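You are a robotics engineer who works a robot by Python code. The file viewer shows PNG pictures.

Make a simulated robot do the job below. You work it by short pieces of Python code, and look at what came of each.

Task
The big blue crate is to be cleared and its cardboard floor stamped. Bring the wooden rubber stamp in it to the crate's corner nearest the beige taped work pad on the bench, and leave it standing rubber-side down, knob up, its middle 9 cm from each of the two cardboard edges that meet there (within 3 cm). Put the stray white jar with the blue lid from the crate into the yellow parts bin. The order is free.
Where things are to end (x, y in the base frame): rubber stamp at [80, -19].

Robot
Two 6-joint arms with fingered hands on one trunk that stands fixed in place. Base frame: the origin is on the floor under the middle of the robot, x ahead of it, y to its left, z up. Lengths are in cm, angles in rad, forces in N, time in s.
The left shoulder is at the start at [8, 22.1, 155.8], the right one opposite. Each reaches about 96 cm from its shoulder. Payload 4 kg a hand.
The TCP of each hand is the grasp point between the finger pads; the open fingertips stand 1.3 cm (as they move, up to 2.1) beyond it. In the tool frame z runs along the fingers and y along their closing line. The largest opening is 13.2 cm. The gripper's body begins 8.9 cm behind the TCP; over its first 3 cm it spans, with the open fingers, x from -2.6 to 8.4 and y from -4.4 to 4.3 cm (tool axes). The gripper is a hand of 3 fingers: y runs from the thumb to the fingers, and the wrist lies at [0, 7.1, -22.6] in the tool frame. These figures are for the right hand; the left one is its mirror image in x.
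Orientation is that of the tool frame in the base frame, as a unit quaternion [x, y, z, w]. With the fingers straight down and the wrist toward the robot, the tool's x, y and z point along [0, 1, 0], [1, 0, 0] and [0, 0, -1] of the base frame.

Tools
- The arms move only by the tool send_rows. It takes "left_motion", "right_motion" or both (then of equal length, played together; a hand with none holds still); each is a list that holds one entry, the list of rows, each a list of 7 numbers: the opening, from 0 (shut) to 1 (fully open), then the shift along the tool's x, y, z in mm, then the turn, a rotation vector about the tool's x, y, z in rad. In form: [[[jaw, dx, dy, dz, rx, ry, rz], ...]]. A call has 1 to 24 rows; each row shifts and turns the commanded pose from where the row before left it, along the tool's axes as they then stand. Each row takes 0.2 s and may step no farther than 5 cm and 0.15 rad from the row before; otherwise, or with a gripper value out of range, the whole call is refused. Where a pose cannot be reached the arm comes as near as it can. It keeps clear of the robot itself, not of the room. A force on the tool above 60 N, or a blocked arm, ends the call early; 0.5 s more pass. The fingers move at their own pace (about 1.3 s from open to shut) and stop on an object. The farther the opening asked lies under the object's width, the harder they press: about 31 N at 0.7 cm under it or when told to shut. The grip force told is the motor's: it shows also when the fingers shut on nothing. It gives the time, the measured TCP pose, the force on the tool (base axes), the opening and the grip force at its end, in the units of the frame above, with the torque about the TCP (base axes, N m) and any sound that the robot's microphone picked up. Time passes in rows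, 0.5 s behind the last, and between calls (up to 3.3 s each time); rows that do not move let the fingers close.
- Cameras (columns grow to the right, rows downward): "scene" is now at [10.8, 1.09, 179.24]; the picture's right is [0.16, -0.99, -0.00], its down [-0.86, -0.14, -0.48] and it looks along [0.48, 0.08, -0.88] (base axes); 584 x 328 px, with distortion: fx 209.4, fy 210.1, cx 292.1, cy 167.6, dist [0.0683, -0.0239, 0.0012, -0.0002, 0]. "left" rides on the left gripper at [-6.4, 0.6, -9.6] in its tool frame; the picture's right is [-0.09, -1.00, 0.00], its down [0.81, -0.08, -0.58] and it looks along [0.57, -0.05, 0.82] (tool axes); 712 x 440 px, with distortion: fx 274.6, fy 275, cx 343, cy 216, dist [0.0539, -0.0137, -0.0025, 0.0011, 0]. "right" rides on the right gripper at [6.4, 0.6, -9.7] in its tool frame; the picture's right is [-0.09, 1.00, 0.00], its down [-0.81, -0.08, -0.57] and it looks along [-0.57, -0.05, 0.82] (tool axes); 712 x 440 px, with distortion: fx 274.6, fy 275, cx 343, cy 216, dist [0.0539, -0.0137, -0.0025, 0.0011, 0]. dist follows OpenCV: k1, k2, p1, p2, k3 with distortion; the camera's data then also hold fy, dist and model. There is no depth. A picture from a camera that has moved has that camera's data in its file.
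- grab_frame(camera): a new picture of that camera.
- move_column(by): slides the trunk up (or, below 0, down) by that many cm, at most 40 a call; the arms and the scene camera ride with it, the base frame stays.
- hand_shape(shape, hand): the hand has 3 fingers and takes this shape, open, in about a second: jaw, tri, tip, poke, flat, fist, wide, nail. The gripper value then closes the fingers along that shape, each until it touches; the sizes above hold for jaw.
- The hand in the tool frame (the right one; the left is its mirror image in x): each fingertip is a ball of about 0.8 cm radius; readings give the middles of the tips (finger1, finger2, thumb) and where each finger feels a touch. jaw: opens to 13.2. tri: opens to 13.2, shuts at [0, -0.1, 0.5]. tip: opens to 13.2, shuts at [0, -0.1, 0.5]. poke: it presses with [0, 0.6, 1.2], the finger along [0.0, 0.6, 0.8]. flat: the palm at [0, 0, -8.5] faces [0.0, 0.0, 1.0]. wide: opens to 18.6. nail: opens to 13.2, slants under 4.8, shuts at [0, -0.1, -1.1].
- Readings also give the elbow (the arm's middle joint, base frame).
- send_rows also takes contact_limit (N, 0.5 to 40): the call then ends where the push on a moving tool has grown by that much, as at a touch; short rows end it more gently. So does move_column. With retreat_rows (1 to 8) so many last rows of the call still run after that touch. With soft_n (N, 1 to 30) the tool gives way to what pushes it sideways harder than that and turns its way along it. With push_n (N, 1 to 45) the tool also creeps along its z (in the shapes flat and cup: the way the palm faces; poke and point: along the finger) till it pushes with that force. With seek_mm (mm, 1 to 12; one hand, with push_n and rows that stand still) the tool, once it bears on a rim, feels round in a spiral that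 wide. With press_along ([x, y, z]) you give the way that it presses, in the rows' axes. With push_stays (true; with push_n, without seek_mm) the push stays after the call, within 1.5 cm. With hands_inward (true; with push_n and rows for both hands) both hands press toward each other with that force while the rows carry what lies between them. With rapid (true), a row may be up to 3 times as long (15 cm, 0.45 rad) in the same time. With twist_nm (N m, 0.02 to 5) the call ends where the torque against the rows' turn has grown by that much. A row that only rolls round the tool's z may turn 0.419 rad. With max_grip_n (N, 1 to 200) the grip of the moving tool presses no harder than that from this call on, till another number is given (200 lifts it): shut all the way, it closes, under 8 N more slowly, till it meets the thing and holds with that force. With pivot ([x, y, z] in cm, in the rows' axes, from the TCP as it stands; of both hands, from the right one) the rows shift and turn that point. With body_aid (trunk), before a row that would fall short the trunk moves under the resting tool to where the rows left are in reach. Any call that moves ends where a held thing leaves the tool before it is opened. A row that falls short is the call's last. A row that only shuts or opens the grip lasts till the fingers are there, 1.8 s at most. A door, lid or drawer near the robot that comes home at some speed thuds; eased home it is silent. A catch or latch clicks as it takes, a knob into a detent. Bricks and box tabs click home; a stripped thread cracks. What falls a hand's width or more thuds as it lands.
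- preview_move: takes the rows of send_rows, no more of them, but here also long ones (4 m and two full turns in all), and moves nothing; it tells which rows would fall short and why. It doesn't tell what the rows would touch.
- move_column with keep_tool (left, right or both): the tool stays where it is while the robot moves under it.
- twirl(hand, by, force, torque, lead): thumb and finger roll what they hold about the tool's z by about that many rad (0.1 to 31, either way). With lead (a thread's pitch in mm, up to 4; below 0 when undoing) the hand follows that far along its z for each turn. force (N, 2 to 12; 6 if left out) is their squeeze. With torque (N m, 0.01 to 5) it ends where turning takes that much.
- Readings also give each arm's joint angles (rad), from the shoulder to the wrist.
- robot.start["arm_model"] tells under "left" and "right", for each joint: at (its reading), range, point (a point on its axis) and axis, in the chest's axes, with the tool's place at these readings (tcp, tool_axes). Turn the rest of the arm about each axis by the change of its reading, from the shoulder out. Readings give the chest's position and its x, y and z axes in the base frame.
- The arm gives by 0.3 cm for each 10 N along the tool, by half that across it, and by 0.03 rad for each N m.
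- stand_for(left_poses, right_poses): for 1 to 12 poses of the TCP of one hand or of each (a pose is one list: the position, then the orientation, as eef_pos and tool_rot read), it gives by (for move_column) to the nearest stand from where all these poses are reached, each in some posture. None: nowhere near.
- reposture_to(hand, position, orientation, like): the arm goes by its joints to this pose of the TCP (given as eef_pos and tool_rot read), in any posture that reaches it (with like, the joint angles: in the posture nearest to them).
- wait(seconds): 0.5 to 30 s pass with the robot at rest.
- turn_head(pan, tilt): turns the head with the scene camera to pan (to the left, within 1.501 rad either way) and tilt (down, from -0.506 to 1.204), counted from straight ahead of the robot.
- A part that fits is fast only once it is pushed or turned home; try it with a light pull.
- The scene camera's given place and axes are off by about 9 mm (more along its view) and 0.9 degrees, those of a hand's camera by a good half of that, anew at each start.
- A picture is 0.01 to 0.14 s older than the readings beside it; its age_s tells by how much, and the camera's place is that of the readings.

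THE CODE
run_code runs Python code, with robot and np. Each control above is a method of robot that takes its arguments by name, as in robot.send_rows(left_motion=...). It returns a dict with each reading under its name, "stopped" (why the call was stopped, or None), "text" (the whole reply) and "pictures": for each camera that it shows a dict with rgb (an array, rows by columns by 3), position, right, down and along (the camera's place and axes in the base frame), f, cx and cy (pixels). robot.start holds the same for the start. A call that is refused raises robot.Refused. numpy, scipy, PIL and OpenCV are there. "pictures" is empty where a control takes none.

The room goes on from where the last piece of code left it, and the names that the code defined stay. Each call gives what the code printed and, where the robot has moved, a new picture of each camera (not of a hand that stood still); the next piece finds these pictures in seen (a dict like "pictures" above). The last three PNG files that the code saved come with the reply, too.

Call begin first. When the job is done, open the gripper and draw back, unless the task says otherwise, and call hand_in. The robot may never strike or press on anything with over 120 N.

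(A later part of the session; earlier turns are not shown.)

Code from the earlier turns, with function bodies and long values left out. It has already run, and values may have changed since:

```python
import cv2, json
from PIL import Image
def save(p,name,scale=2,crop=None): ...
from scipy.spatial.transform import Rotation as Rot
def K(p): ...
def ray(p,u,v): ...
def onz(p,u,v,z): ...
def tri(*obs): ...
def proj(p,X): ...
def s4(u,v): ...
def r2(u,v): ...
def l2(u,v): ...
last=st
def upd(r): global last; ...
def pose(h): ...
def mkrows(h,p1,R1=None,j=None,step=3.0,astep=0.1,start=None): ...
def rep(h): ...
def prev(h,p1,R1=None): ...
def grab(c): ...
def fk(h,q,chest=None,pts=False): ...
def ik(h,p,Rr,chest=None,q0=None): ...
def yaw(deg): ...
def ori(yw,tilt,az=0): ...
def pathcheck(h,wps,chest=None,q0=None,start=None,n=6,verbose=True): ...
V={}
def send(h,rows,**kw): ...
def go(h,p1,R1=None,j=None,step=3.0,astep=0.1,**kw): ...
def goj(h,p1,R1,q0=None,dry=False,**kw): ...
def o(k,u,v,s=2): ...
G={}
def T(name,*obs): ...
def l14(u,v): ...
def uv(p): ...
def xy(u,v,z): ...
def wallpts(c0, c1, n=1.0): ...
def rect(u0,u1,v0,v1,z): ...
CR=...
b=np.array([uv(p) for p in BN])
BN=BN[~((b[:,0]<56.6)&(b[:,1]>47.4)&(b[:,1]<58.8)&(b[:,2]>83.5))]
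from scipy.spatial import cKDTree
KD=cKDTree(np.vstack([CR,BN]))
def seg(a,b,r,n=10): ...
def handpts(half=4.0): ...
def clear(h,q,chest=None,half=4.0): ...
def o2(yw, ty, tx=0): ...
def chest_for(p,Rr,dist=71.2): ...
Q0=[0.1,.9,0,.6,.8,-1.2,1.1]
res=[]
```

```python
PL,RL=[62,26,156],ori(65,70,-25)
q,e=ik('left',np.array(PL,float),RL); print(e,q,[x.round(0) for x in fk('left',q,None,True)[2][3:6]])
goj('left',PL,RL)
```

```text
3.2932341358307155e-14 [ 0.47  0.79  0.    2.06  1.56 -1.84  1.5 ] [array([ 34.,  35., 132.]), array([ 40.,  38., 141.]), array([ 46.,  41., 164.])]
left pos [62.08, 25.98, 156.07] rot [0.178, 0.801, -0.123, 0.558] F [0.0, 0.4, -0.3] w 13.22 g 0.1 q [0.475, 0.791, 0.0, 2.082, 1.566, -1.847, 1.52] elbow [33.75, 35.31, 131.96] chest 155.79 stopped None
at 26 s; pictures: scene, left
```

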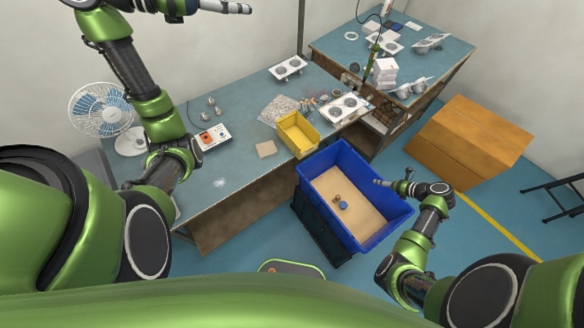

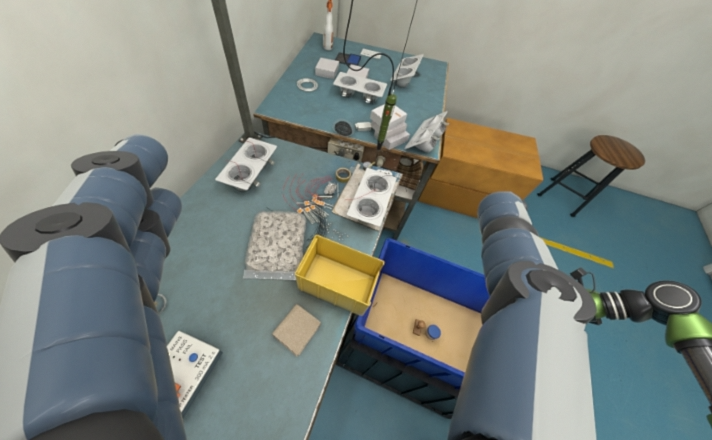

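```python
RS=o2(-55,20); PS=np.array([64.5,-22.5,48.5])
c,d=chest_for(PS,RS,71.0); print(c,d)
ch=last['chest position'][2]
go('right',[PS[0],PS[1],ch-(c-PS[2])],RS,j=0.55)
def col(by,**kw):
    r=upd(robot.move_column(by=float(by),**kw))
    if r['stopped']: print(r['text'])
    rep('right'); print('left',last['left_eef_pos'],last['left_contact_force'],last['left_elbow'],'clear',clear('right',last['right_joint angles'],None,last['right_grip_width']/2+.8)); return r
col(-15); V['r4']=grab('right')
col(-12); V['r5']=grab('right')
save(V['r5'],'r.png',2)
```

```text
114.04730335735854 55.47613661413157
right pos [64.52, -22.69, 90.41] rot [0.938, 0.298, 0.167, -0.05] F [0.1, 0.4, 0.2] w 7.28 g 0.0 q [0.197, 0.586, 0.0, 0.648, 0.682, -1.599, 0.515] elbow [31.56, -26.91, 126.69] chest 155.79 stopped None
right pos [64.57, -22.62, 75.5] rot [0.938, 0.298, 0.167, -0.05] F [-0.3, 0.8, 0.2] w 7.31 g 0.0 q [0.197, 0.592, 0.0, 0.634, 0.682, -1.592, 0.511] elbow [31.81, -26.96, 112.3] chest 141.02 stopped None
left [61.95, 26.06, 141.28] [-0.2, -0.8, 0.2] [33.83, 35.42, 117.23] clear {'upper': 39.0, 'elbow': 36.3, 'fore': 27.4, 'wrist': 25.1, 'hand': 12.1}
right pos [64.51, -22.71, 63.38] rot [0.938, 0.298, 0.167, -0.05] F [-0.5, -0.7, 0.1] w 7.31 g 0.0 q [0.197, 0.595, 0.0, 0.63, 0.682, -1.59, 0.511] elbow [31.65, -26.67, 99.96] chest 128.8 stopped None
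left [62.01, 26.02, 129.24] [-0.1, -0.2, 0.5] [34.0, 35.43, 105.34] clear {'upper': 27.0, 'elbow': 24.2, 'fore': 17.3, 'wrist': 15.0, 'hand': 9.4}
at 32 s; pictures: scene, right, left, r.png
```

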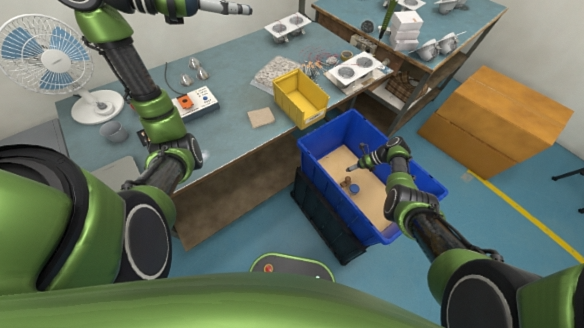

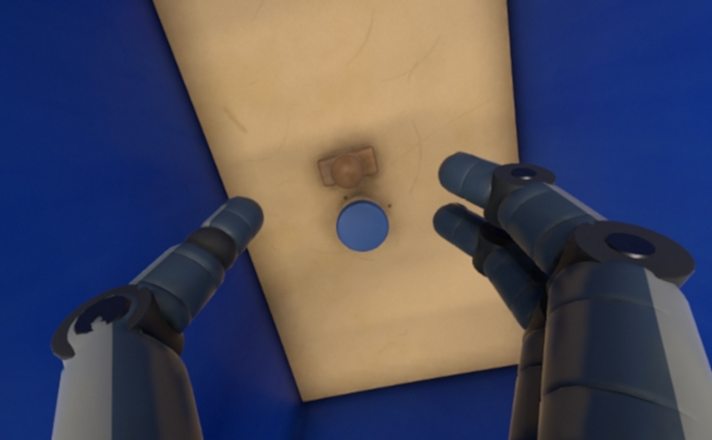

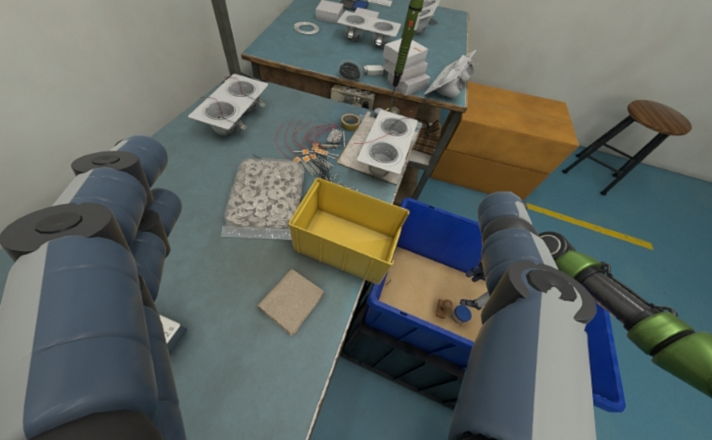

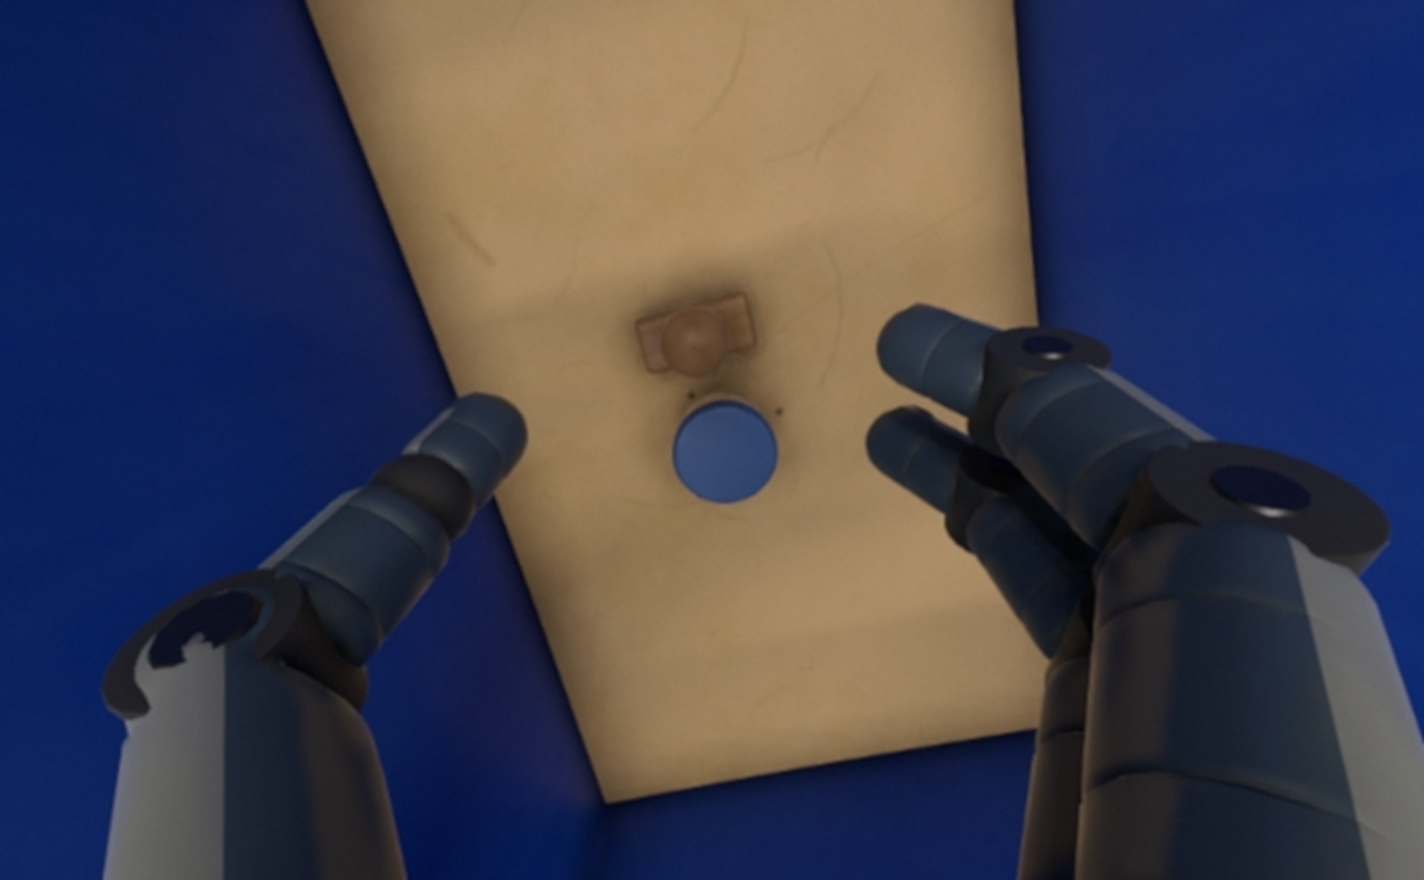

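```python
col(-4)
z=last['right_eef_pos'][2]
go('right',xy(28,57.5,z),RS,step=1.5); V['r6']=grab('right')
go('right',xy(27,65,z),RS,step=1.5); V['r7']=grab('right')
go('right',xy(33,61.5,z),RS,step=1.5); V['r8']=grab('right')
for k in ('r6','r7','r8'):
    c_=proj(V[k],[62.5,-24.5,46])[0]; x0,y0=int(c_[0]-100),int(c_[1]-100); V[k]['off']=(x0,y0)
    save(V[k],k+'.png',5,(x0,y0,x0+200,y0+200))
```

```text
right pos [64.59, -22.71, 59.37] rot [0.938, 0.298, 0.167, -0.05] F [-0.6, -0.6, -0.8] w 7.31 g 0.0 q [0.197, 0.6, 0.0, 0.62, 0.682, -1.585, 0.506] elbow [31.72, -26.68, 96.05] chest 124.9 stopped None
left [62.06, 26.08, 125.05] [-0.4, 0.9, -0.7] [33.71, 35.37, 101.07] clear {'upper': 23.2, 'elbow': 20.4, 'fore': 14.4, 'wrist': 12.1, 'hand': 9.3}
right pos [60.38, -20.88, 59.44] rot [0.94, 0.294, 0.166, -0.054] F [0.1, 0.4, 0.2] w 7.31 g 0.0 q [0.18, 0.4, 0.0, 0.951, 0.702, -1.679, 0.613] elbow [25.73, -25.03, 92.0] chest 124.9 stopped None
right pos [65.09, -26.87, 59.45] rot [0.939, 0.299, 0.164, -0.051] F [-0.5, 0.3, 0.2] w 7.31 g 0.2 q [0.267, 0.696, 0.0, 0.447, 0.654, -1.571, 0.412] elbow [33.87, -29.19, 98.06] chest 124.72 stopped None
right pos [66.83, -20.21, 59.28] rot [0.94, 0.294, 0.165, -0.054] F [0.0, -0.2, 0.5] w 7.31 g 0.1 q [0.148, 0.791, 0.0, 0.253, 0.717, -1.426, 0.436] elbow [36.73, -26.43, 101.14] chest 124.77 stopped None
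at 40 s; pictures: scene, right, left, r6.png, r7.png, r8.png
```

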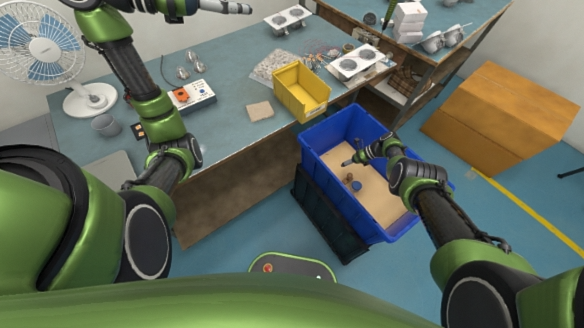

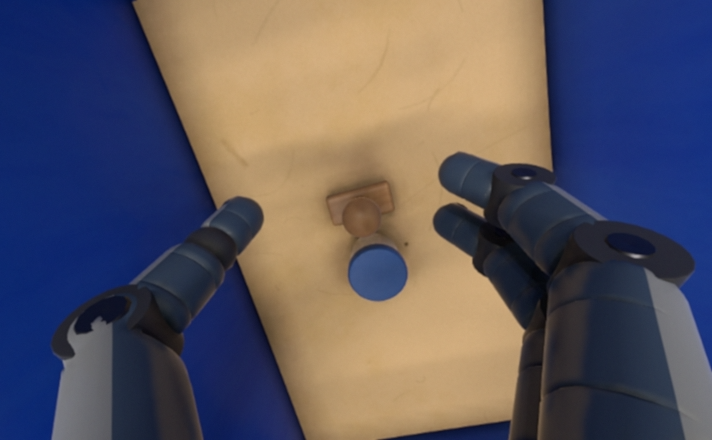

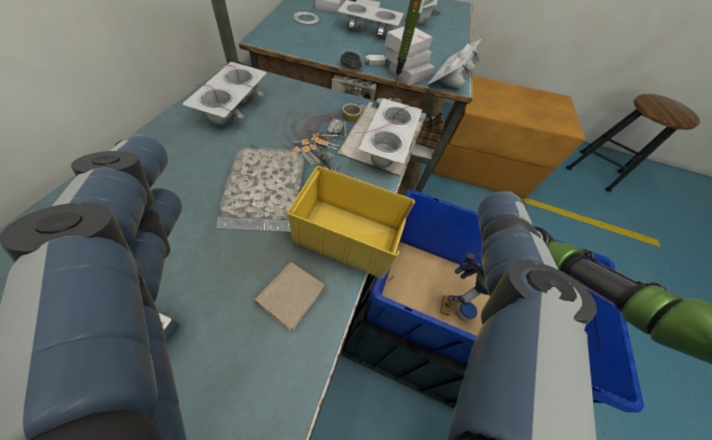

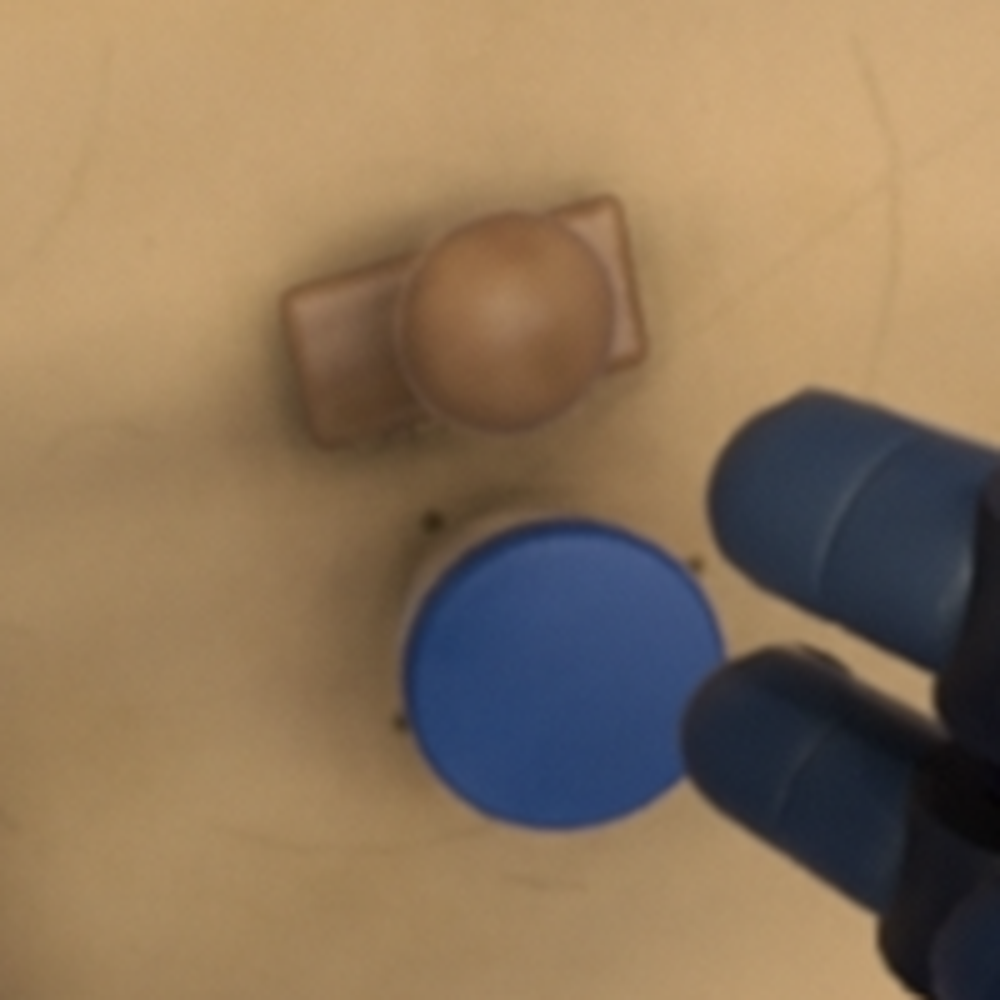

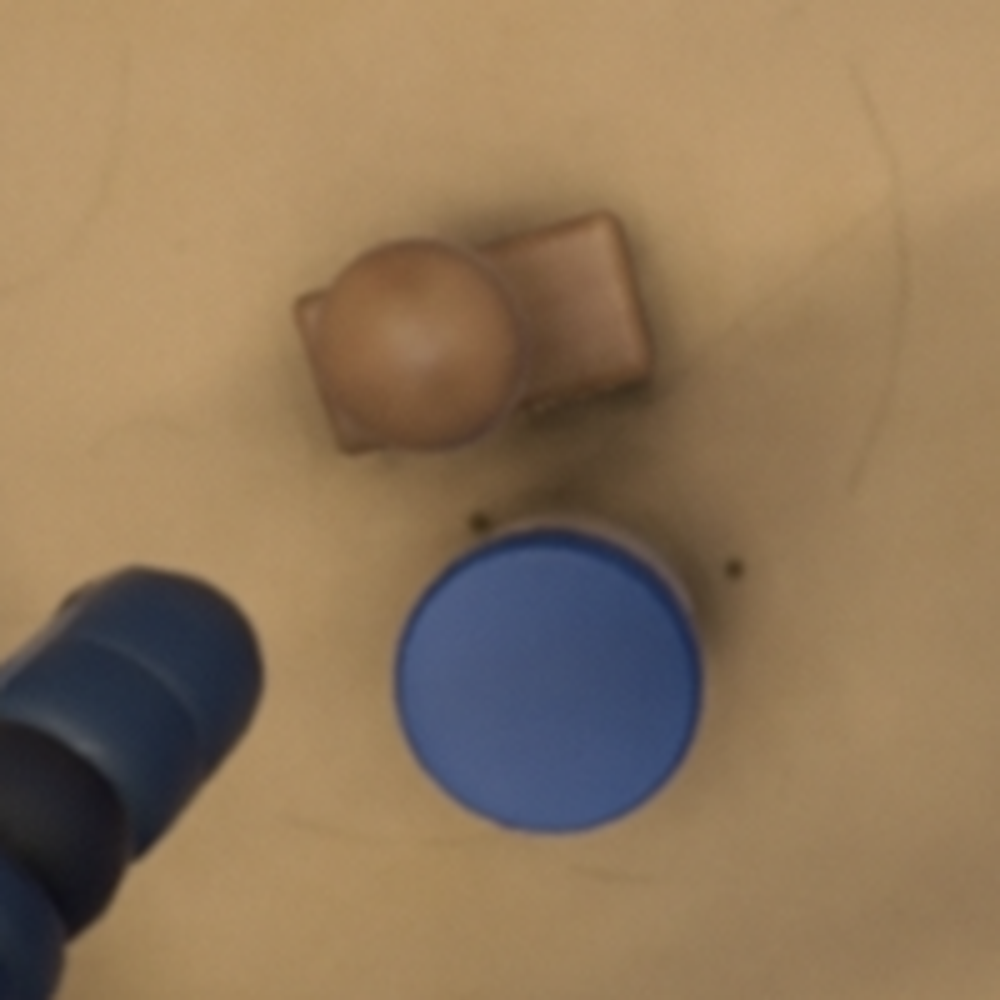

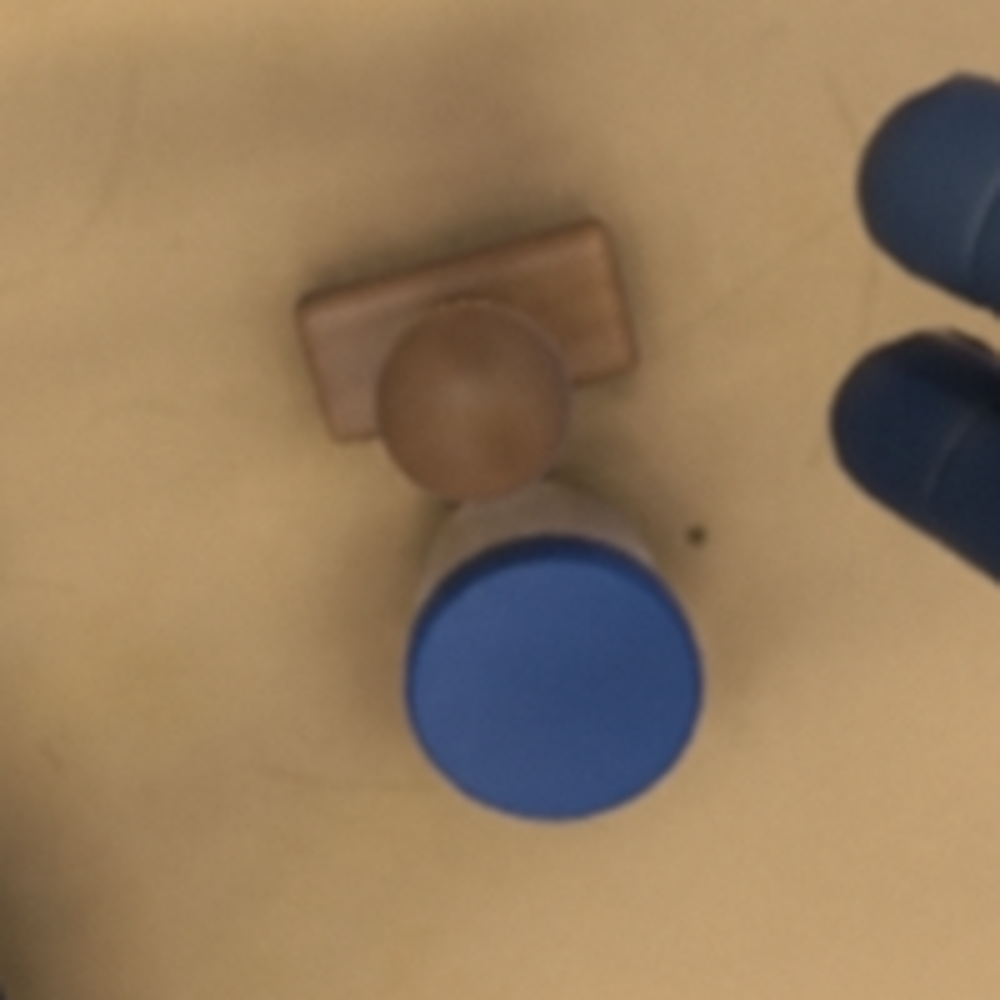

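```python
def oc(k,u,v,s=5): x0,y0=V[k]['off']; return (V[k],x0+(u+.5)/s-.5,y0+(v+.5)/s-.5)
T('knob',oc('r6',508,323),oc('r7',420,346),oc('r8',475,400))
T('lid',oc('r6',568,680),oc('r7',546,685),oc('r8',555,688))
T('dot',oc('r6',697,566),oc('r7',735,569),oc('r8',697,536))
T('dot2',oc('r6',434,521),oc('r7',481,522))
T('b1',oc('r6',615,196),oc('r7',610,212),oc('r8',598,222))
T('b2',oc('r6',283,296),oc('r7',295,300),oc('r8',298,305))
T('b3',oc('r6',647,358),oc('r7',650,372),oc('r8',637,368))
T('b4',oc('r6',320,445),oc('r7',345,455),oc('r8',335,442))
for k,n,px in (('r6','knob',218),('r6','lid',318),('r7','lid',305)):
    print(n,px/5/274.6*((G[n]-V[k]['position'])@V[k]['along']))
p,Rr=pose('right'); tips=p+Rr.apply(last['right_fingertips']); print(last['right_fingertips'])
im=V['r8']['rgb'].copy(); im=cv2.resize(im,None,fx=2,fy=2,interpolation=cv2.INTER_CUBIC)
for t in tips:
    c_=proj(V['r8'],t)[0]; rr=.8*274.6/((t-V['r8']['position'])@V['r8']['along'])
    cv2.circle(im,(int(c_[0]*2+.5),int(c_[1]*2+.5)),int(rr*2),(255,0,0),1)
Image.fromarray(im).save('r.png')
```

```text
knob [ 64.74 -22.45  49.52] [0.04, 0.06, 0.04]
lid [ 60.56 -26.67  47.96] [0.04, 0.03, 0.04]
dot [ 63.22 -28.97  43.36] [0.06, 0.06, 0.06]
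dot2 [ 61.44 -24.12  43.24] [0.05, 0.05]
b1 [ 67.82 -23.55  44.52] [0.07, 0.05, 0.1]
b2 [ 63.58 -19.36  44.62] [0.03, 0.02, 0.04]
b3 [ 65.82 -25.57  44.82] [0.06, 0.06, 0.04]
b4 [ 61.6  -21.33  44.67] [0.11, 0.1, 0.07]
knob 3.1982092661033326
lid 5.348790416987077
lid 5.240557601122064
[[1.28, 4.45, 0.6], [-1.19, 4.51, 0.64], [0.01, -4.52, 0.37]]
at 40 s; pictures: r.png
```

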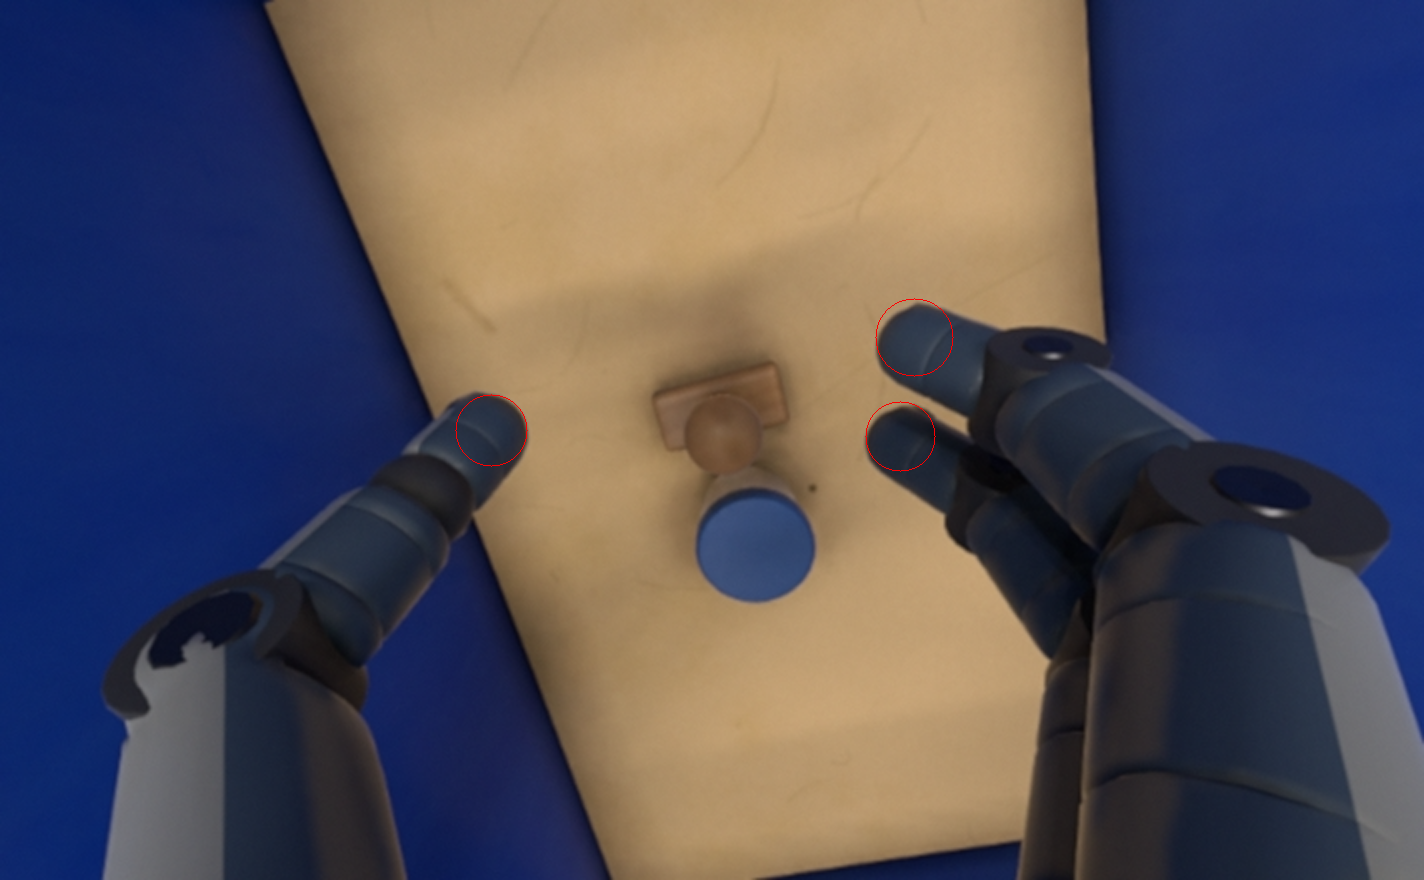

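```python
KN=G['knob'].copy()
PS=KN-RS.apply([0,0,0.35])+RS.apply([0.1,0,0])
print(PS)
go('right',[PS[0],PS[1],59.3],RS,j=0.45,step=1.5)
col(-6,contact_limit=8)
V['r9']=grab('right')
print(proj(V['r9'],KN)); save(V['r9'],'r.png',2)
```

```text
[ 64.72 -22.47  49.88]
right pos [64.62, -22.34, 59.43] rot [0.939, 0.298, 0.167, -0.05] F [0.3, -0.7, 0.5] w 5.88 g 0.1 q [0.194, 0.6, 0.0, 0.625, 0.686, -1.587, 0.513] elbow [31.88, -26.68, 96.12] chest 124.77 stopped None
right pos [64.64, -22.44, 53.4] rot [0.939, 0.297, 0.167, -0.051] F [-0.4, -0.2, 0.1] w 5.9 g 0.0 q [0.192, 0.604, 0.0, 0.614, 0.686, -1.583, 0.51] elbow [31.75, -26.64, 90.31] chest 118.88 stopped None
left [62.08, 25.95, 119.11] [0.2, -0.2, -0.2] [34.03, 35.61, 95.09] clear {'upper': 17.5, 'elbow': 14.5, 'fore': 9.2, 'wrist': 9.1, 'hand': 9.4}
[[346.17 191.06]]
at 45 s; pictures: scene, right, left, r.png
```

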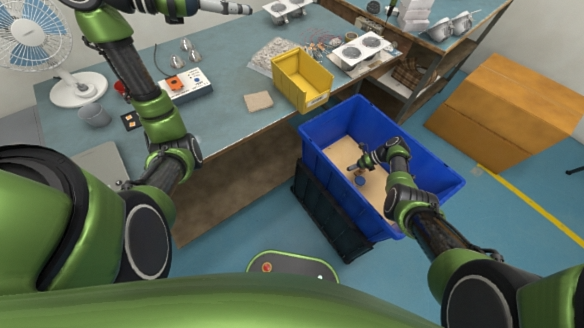

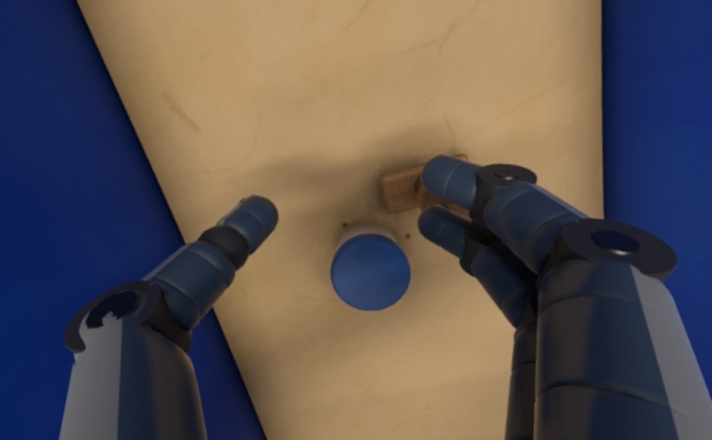

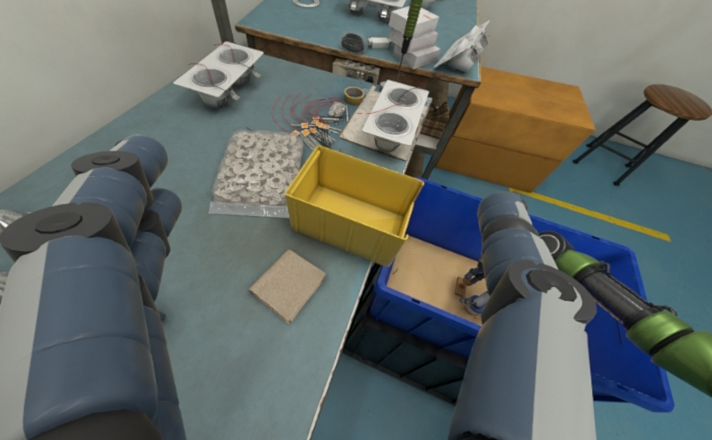

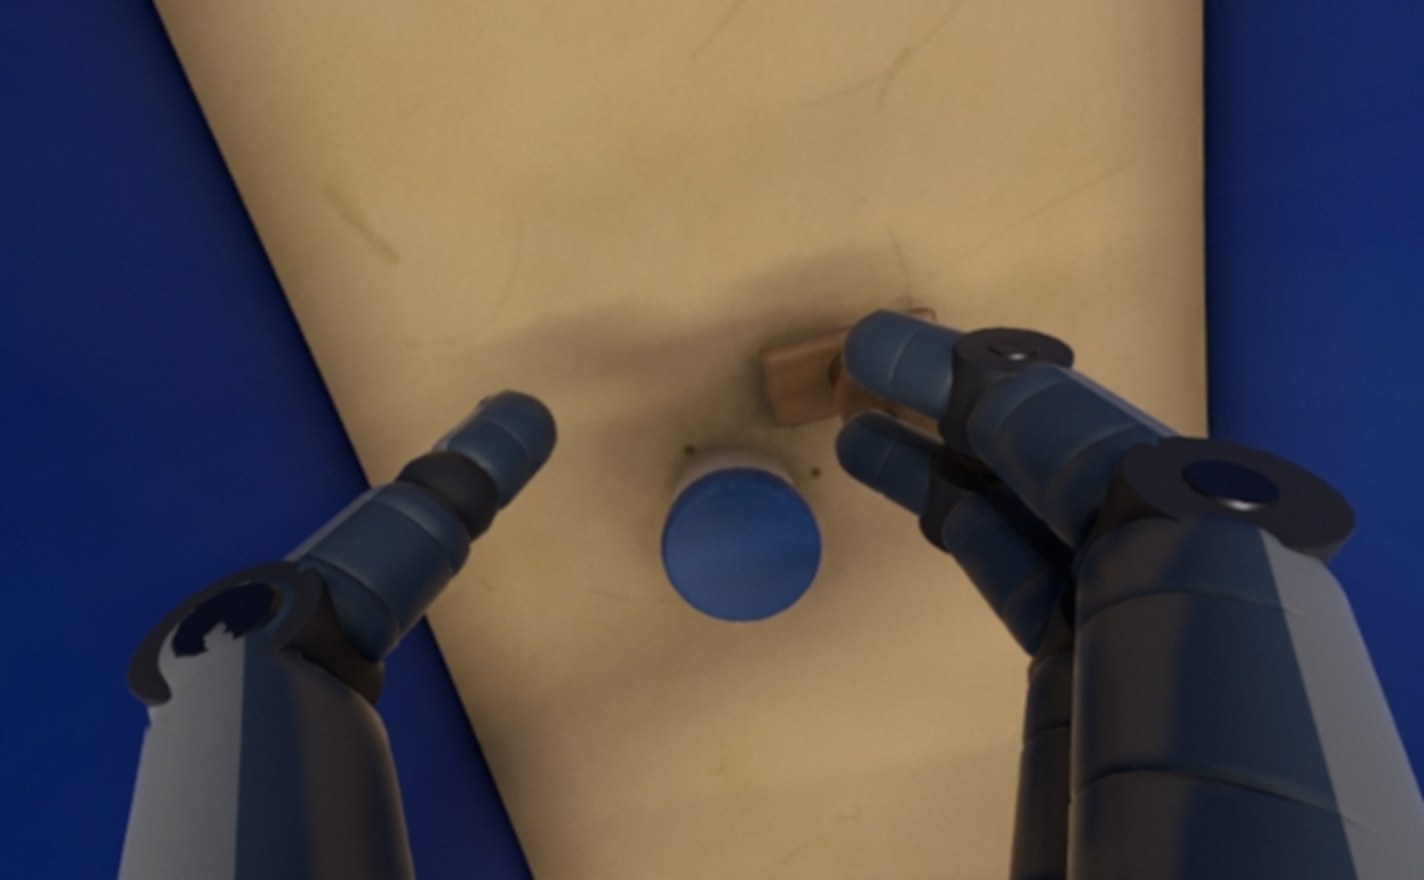

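```python
print(last['text'])
col(6,contact_limit=8)
z=last['right_eef_pos'][2]
V['r10']=grab('right')
go('right',xy(27,66,z),RS,step=1.5); V['r11']=grab('right')
go('right',xy(25,62,z),RS,step=1.5); V['r12']=grab('right')
for k in ('r10','r11','r12'):
    c_=proj(V[k],xy(28,65,46))[0]; x0,y0=int(c_[0]-100),int(c_[1]-100); V[k]['off']=(x0,y0)
    save(V[k],k+'.png',5,(x0,y0,x0+200,y0+200))
```

```text
time: 45.3
left_eef_pos: [62.08, 25.95, 119.11]
left_tool_rot: [0.178, 0.8, -0.124, 0.559]
left_contact_force: [0.2, -0.2, -0.2]
left_torque: [-0.02, -0.02, 0.03]
left_grip_width: 13.22
left_grasp_force: 0.1
left_shape: jaw
left_fingertips: [[-1.2, 7.37, 0.55], [1.17, 7.41, 0.5], [0.06, -7.56, 0.39]]
left_joint angles: [0.476, 0.785, 0.0, 2.084, 1.566, -1.847, 1.518]
left_elbow: [34.03, 35.61, 95.09]
right_eef_pos: [64.64, -22.44, 53.4]
right_tool_rot: [0.939, 0.297, 0.167, -0.051]
right_contact_force: [-0.4, -0.2, 0.1]
right_torque: [0.02, 0.0, 0.0]
right_grip_width: 5.9
right_grasp_force: 0.0
right_shape: jaw
right_fingertips: [[1.26, 3.72, 0.54], [-1.19, 3.68, 0.55], [-0.08, -3.94, 0.37]]
right_joint angles: [0.192, 0.604, 0.0, 0.614, 0.686, -1.583, 0.51]
right_elbow: [31.75, -26.64, 90.31]
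trunk travel left (down, up): [-44.1, 39.9]
chest position: [0.3, -0.01, 118.88]
chest axes: [[1.0, 0.0, -0.0032], [0.0, 1.0, -0.0004], [0.0032, 0.0004, 1.0]]
head pan, tilt: [0.159, 1.061]
right pos [64.87, -22.33, 59.46] rot [0.939, 0.298, 0.167, -0.05] F [0.0, -0.3, 0.5] w 5.9 g 0.0 q [0.192, 0.6, 0.0, 0.625, 0.686, -1.587, 0.515] elbow [32.11, -26.52, 95.76] chest 124.62 stopped None
left [61.97, 25.99, 124.99] [0.7, 0.3, -0.4] [33.91, 35.45, 100.86] clear {'upper': 23.0, 'elbow': 20.1, 'fore': 14.4, 'wrist': 12.1, 'hand': 9.9}
!! ['time: 51.1', 'right hand out of reach, approached as far as the arm can: row 4 (row 4: the arm is stretched; short by 0.8 cm and 0.0 rad)', "right joints allow a turn about the tool's z of: [0.175, 0.0]"]
right pos [65.26, -27.07, 59.34] rot [0.939, 0.298, 0.165, -0.053] F [0.4, -0.1, 0.4] w 5.92 g 0.1 q [0.271, 0.857, 0.0, 0.115, 0.661, -1.438, 0.305] elbow [37.64, -30.24, 102.78] chest 124.87 stopped None
!! ['time: 51.6', 'right hand out of reach, approached as far as the arm can: row 1 (row 1: joint 3 at its end (1 is at the shoulder); short by 0.8 cm and 0.0 rad)', "right joints allow a turn about the tool's z of: [0.0, -0.175]"]
right pos [65.03, -26.96, 59.08] rot [0.939, 0.298, 0.164, -0.054] F [-1.2, 0.4, 0.2] w 5.92 g 0.0 q [0.271, 0.899, 0.0, 0.016, 0.667, -1.393, 0.271] elbow [38.49, -30.5, 104.46] chest 124.87 stopped None
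at 52 s; pictures: scene, right, left, r10.png, r11.png, r12.png
```

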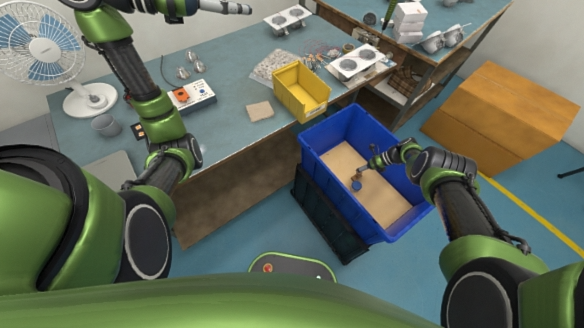

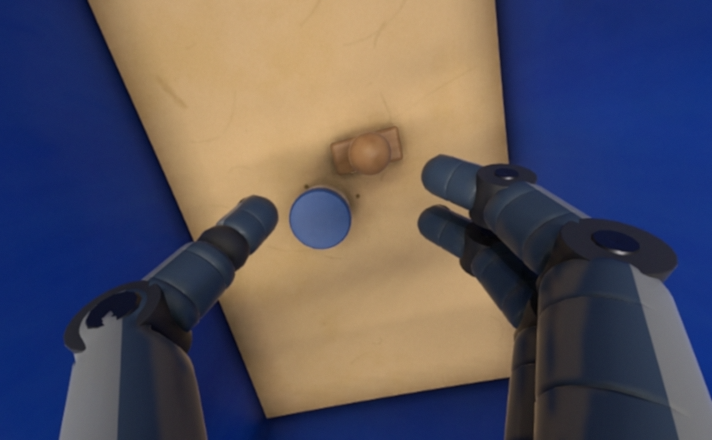

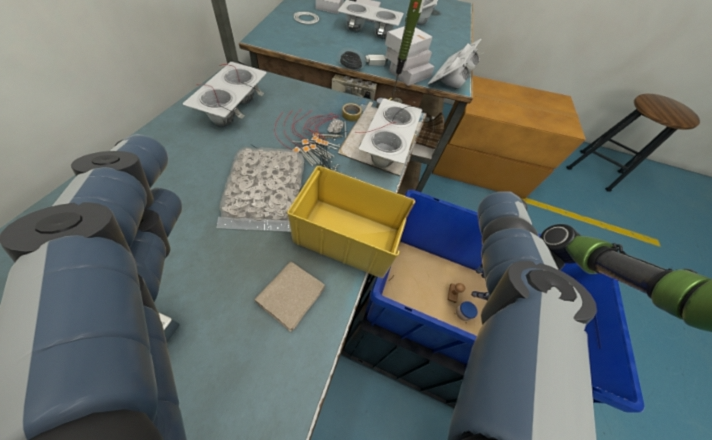

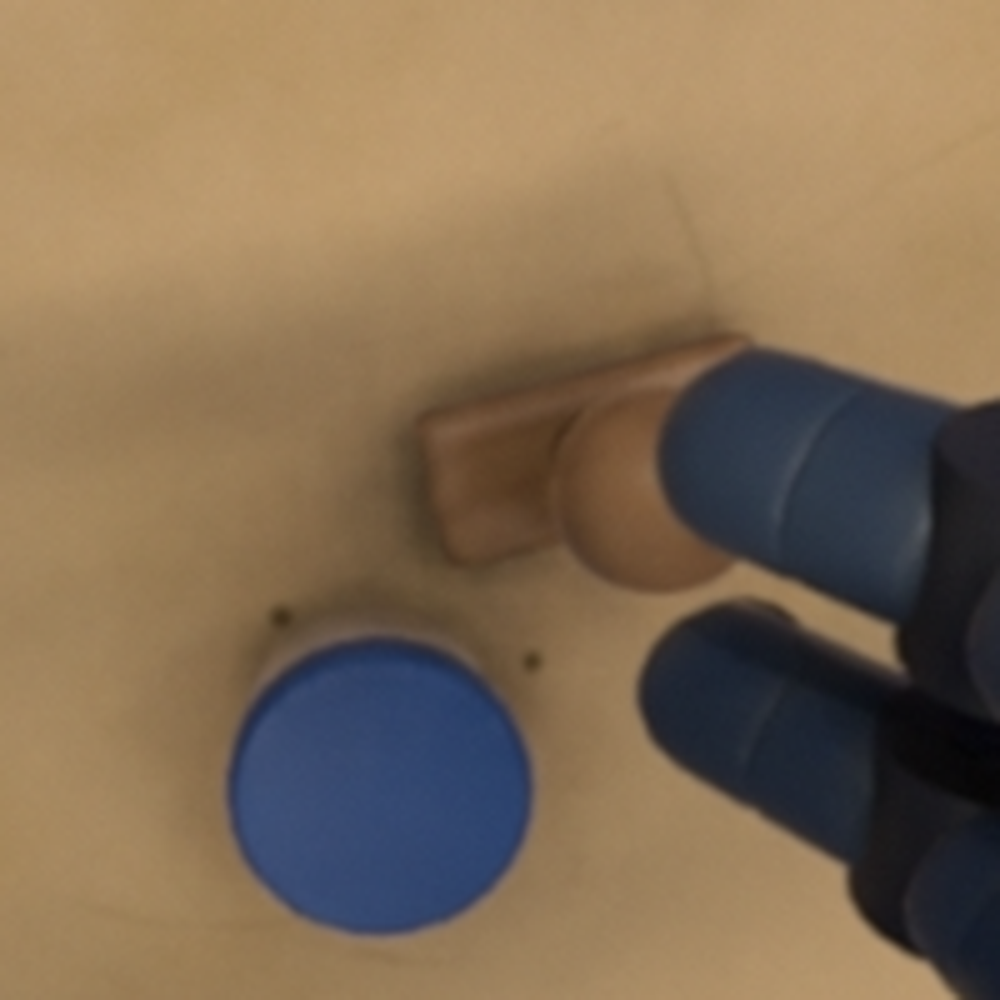

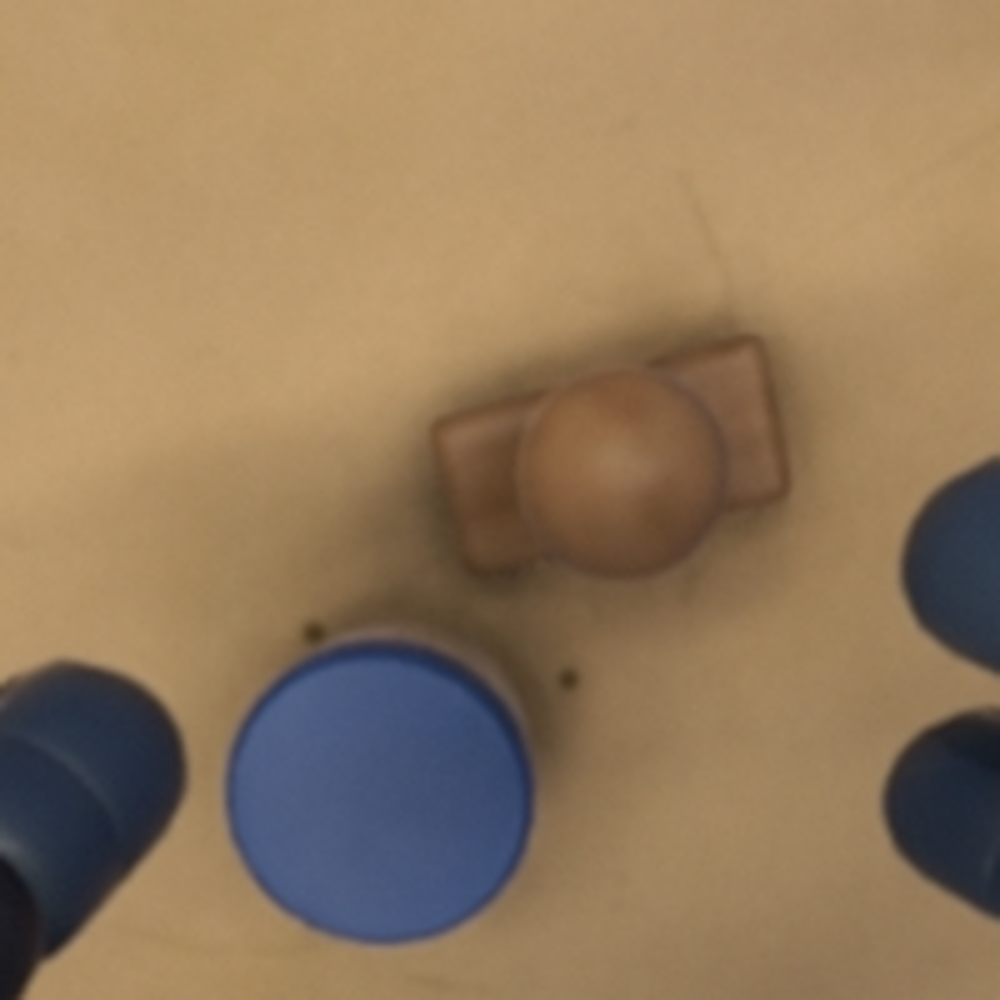

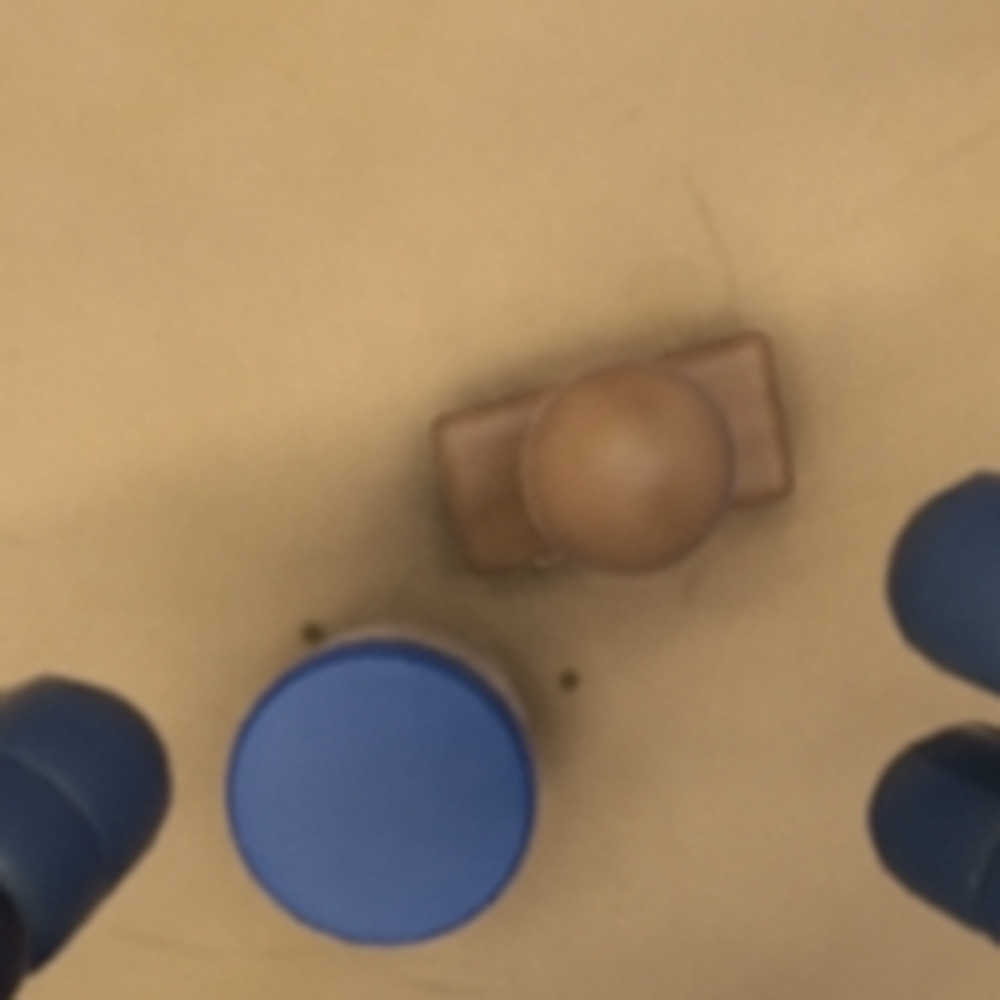

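```python
T('knob',oc('r10',654,488),oc('r11',623,472),oc('r12',629,468))
print(onz(*oc('r11',623,472),49.52),onz(*oc('r12',629,468),49.52))
T('lid2',oc('r10',380,793),oc('r11',378,798))
p,_=pose('right')
for d in ([0,0,4],[-3,1,3]):
    print(robot.preview_move(right_motion=[mkrows('right',p+d,RS,step=4.5)])['text'])
```

```text
knob [ 67.34 -27.52  48.7 ] [0.05, 0.04, 0.04]
[ 67.38 -27.43  49.52] [ 67.38 -27.48  49.52]
lid2 [ 60.42 -26.78  47.61] [0.01, 0.01]
right hand would fall short: row 1 (row 1: joint 3 at its end (1 is at the shoulder); short by 3.9 cm and 0.0 rad; another posture of the arm reaches the last pose; with body_aid the robot looks for a place from which the rows are in reach)
right fingertips at the last pose, as now bent (base frame): [[68.1, -29.2, 63.2], [66.3, -30.5, 62.4], [62.8, -23.6, 62.9]]
right hand would fall short: row 1 (row 1: joint 3 at its end (1 is at the shoulder); short by 4.3 cm and 0.0 rad; another posture of the arm reaches the last pose; with body_aid the robot looks for a place from which the rows are in reach)
right fingertips at the last pose, as now bent (base frame): [[65.1, -28.2, 62.2], [63.3, -29.5, 61.4], [59.8, -22.6, 61.9]]
at 52 s; pictures: scene
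```

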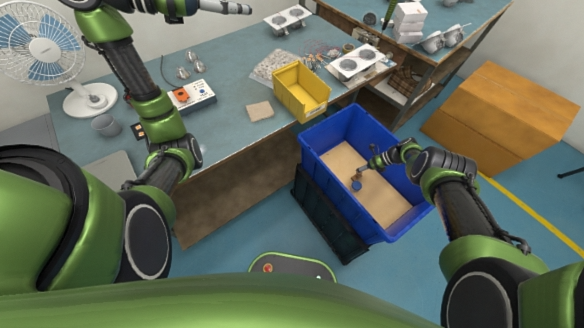

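```python
col(27)
KN=np.array([67.38,-27.46,49.4])
RS=o2(-68,20)
PS=KN-RS.apply([0,0,0.35])+RS.apply([0.1,0,0])
c,d=chest_for(PS,RS,70.6); ch=last['chest position'][2]
tgt=np.array([PS[0],PS[1],ch-(c-PS[2])])
q,e=ik('right',tgt,RS,None,[0.25,.6,0,.65,.7,-1.5,.6]); print(c,tgt,q,e,clear('right',q,c))
r=upd(robot.reposture_to(hand='right',position=list(map(float,tgt)),orientation=list(map(float,RS.as_quat())),like=list(map(float,q))))
rep('right')
```

```text
right pos [65.11, -26.98, 86.07] rot [0.94, 0.296, 0.162, -0.055] F [0.3, 0.3, 0.1] w 5.92 g 0.0 q [0.272, 0.908, 0.0, 0.0, 0.672, -1.393, 0.271] elbow [38.57, -30.67, 131.58] chest 151.66 stopped None
left [62.11, 26.01, 152.04] [-0.9, -0.6, -0.1] [34.12, 35.39, 127.89] clear {'upper': 56.5, 'elbow': 55.9, 'fore': 36.0, 'wrist': 33.7, 'hand': 20.1}
112.82120360054428 [ 67.36 -27.47  88.6 ] [ 0.27  0.64  0.    0.62  0.74 -1.52  0.65] 6.246731529871769e-11 {'upper': 11.9, 'elbow': 9.3, 'fore': 5.8, 'wrist': 4.4, 'hand': 6.6}
right pos [67.35, -27.37, 88.6] rot [0.967, 0.188, 0.169, -0.032] F [0.4, 1.2, -0.3] w 5.92 g 0.1 q [0.265, 0.616, 0.0, 0.668, 0.733, -1.539, 0.67] elbow [32.11, -28.65, 123.28] chest 151.84 stopped None
at 57 s; pictures: scene, right, left
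```

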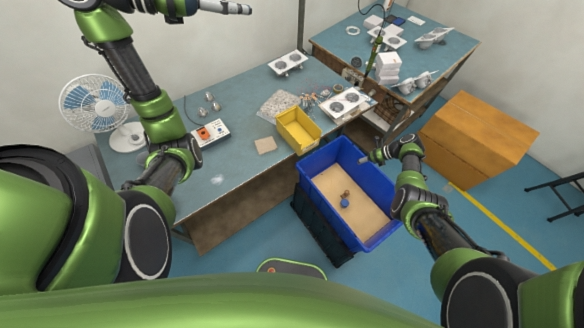

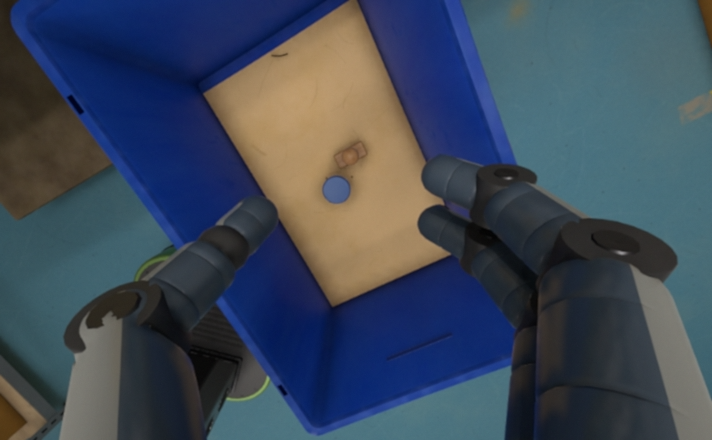

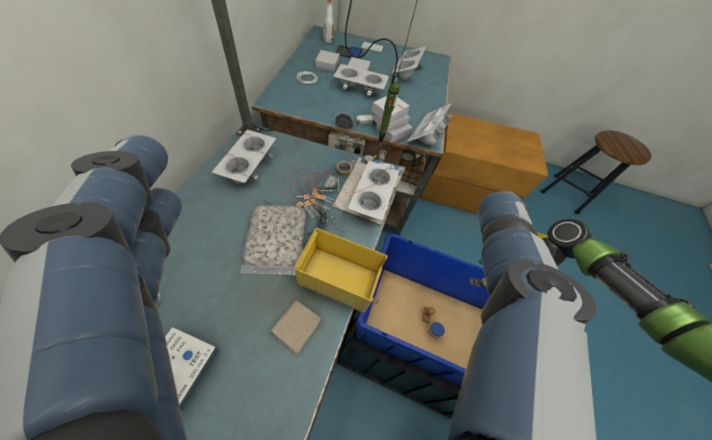

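```python
col(-27); V['r13']=grab('right')
col(-7,contact_limit=8); V['r14']=grab('right')
def mark(k,pts,name,s=4,half=120):
    p=V[k]; c_=proj(p,pts[0][0])[0]; x0,y0=int(c_[0]-half),int(c_[1]-half); p['off']=(x0,y0)
    im=np.array(Image.fromarray(p['rgb']).crop((x0,y0,x0+2*half,y0+2*half)).resize((2*half*s,2*half*s),Image.LANCZOS))
    for X,r in pts:
        c_=proj(p,X)[0]; rr=r*p['f']/((np.array(X)-p['position'])@p['along'])
        cv2.circle(im,(int((c_[0]-x0+.5)*s),int((c_[1]-y0+.5)*s)),max(2,int(rr*s)),(255,0,0),1)
    Image.fromarray(im).save(name)
mark('r14',[(KN,1.6),(G['lid'],2.65)],'r.png')
```

```text
right pos [67.43, -27.5, 61.7] rot [0.967, 0.188, 0.17, -0.032] F [0.1, -0.5, -0.4] w 5.92 g 0.1 q [0.264, 0.621, 0.0, 0.656, 0.733, -1.534, 0.665] elbow [32.17, -28.78, 96.57] chest 124.81 stopped None
left [61.97, 26.06, 125.25] [0.3, 0.4, -0.6] [34.25, 35.76, 101.24] clear {'upper': 23.3, 'elbow': 20.7, 'fore': 13.8, 'wrist': 11.5, 'hand': 9.1}
right pos [67.26, -27.38, 54.67] rot [0.967, 0.188, 0.169, -0.032] F [-0.9, 1.2, 0.1] w 5.92 g 0.1 q [0.265, 0.623, 0.0, 0.653, 0.733, -1.532, 0.663] elbow [32.11, -28.45, 89.5] chest 117.89 stopped None
left [61.98, 25.97, 118.18] [0.6, 0.7, -0.1] [34.27, 35.54, 94.08] clear {'upper': 16.6, 'elbow': 13.9, 'fore': 9.0, 'wrist': 6.7, 'hand': 8.7}
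at 66 s; pictures: scene, right, left, r.png
```

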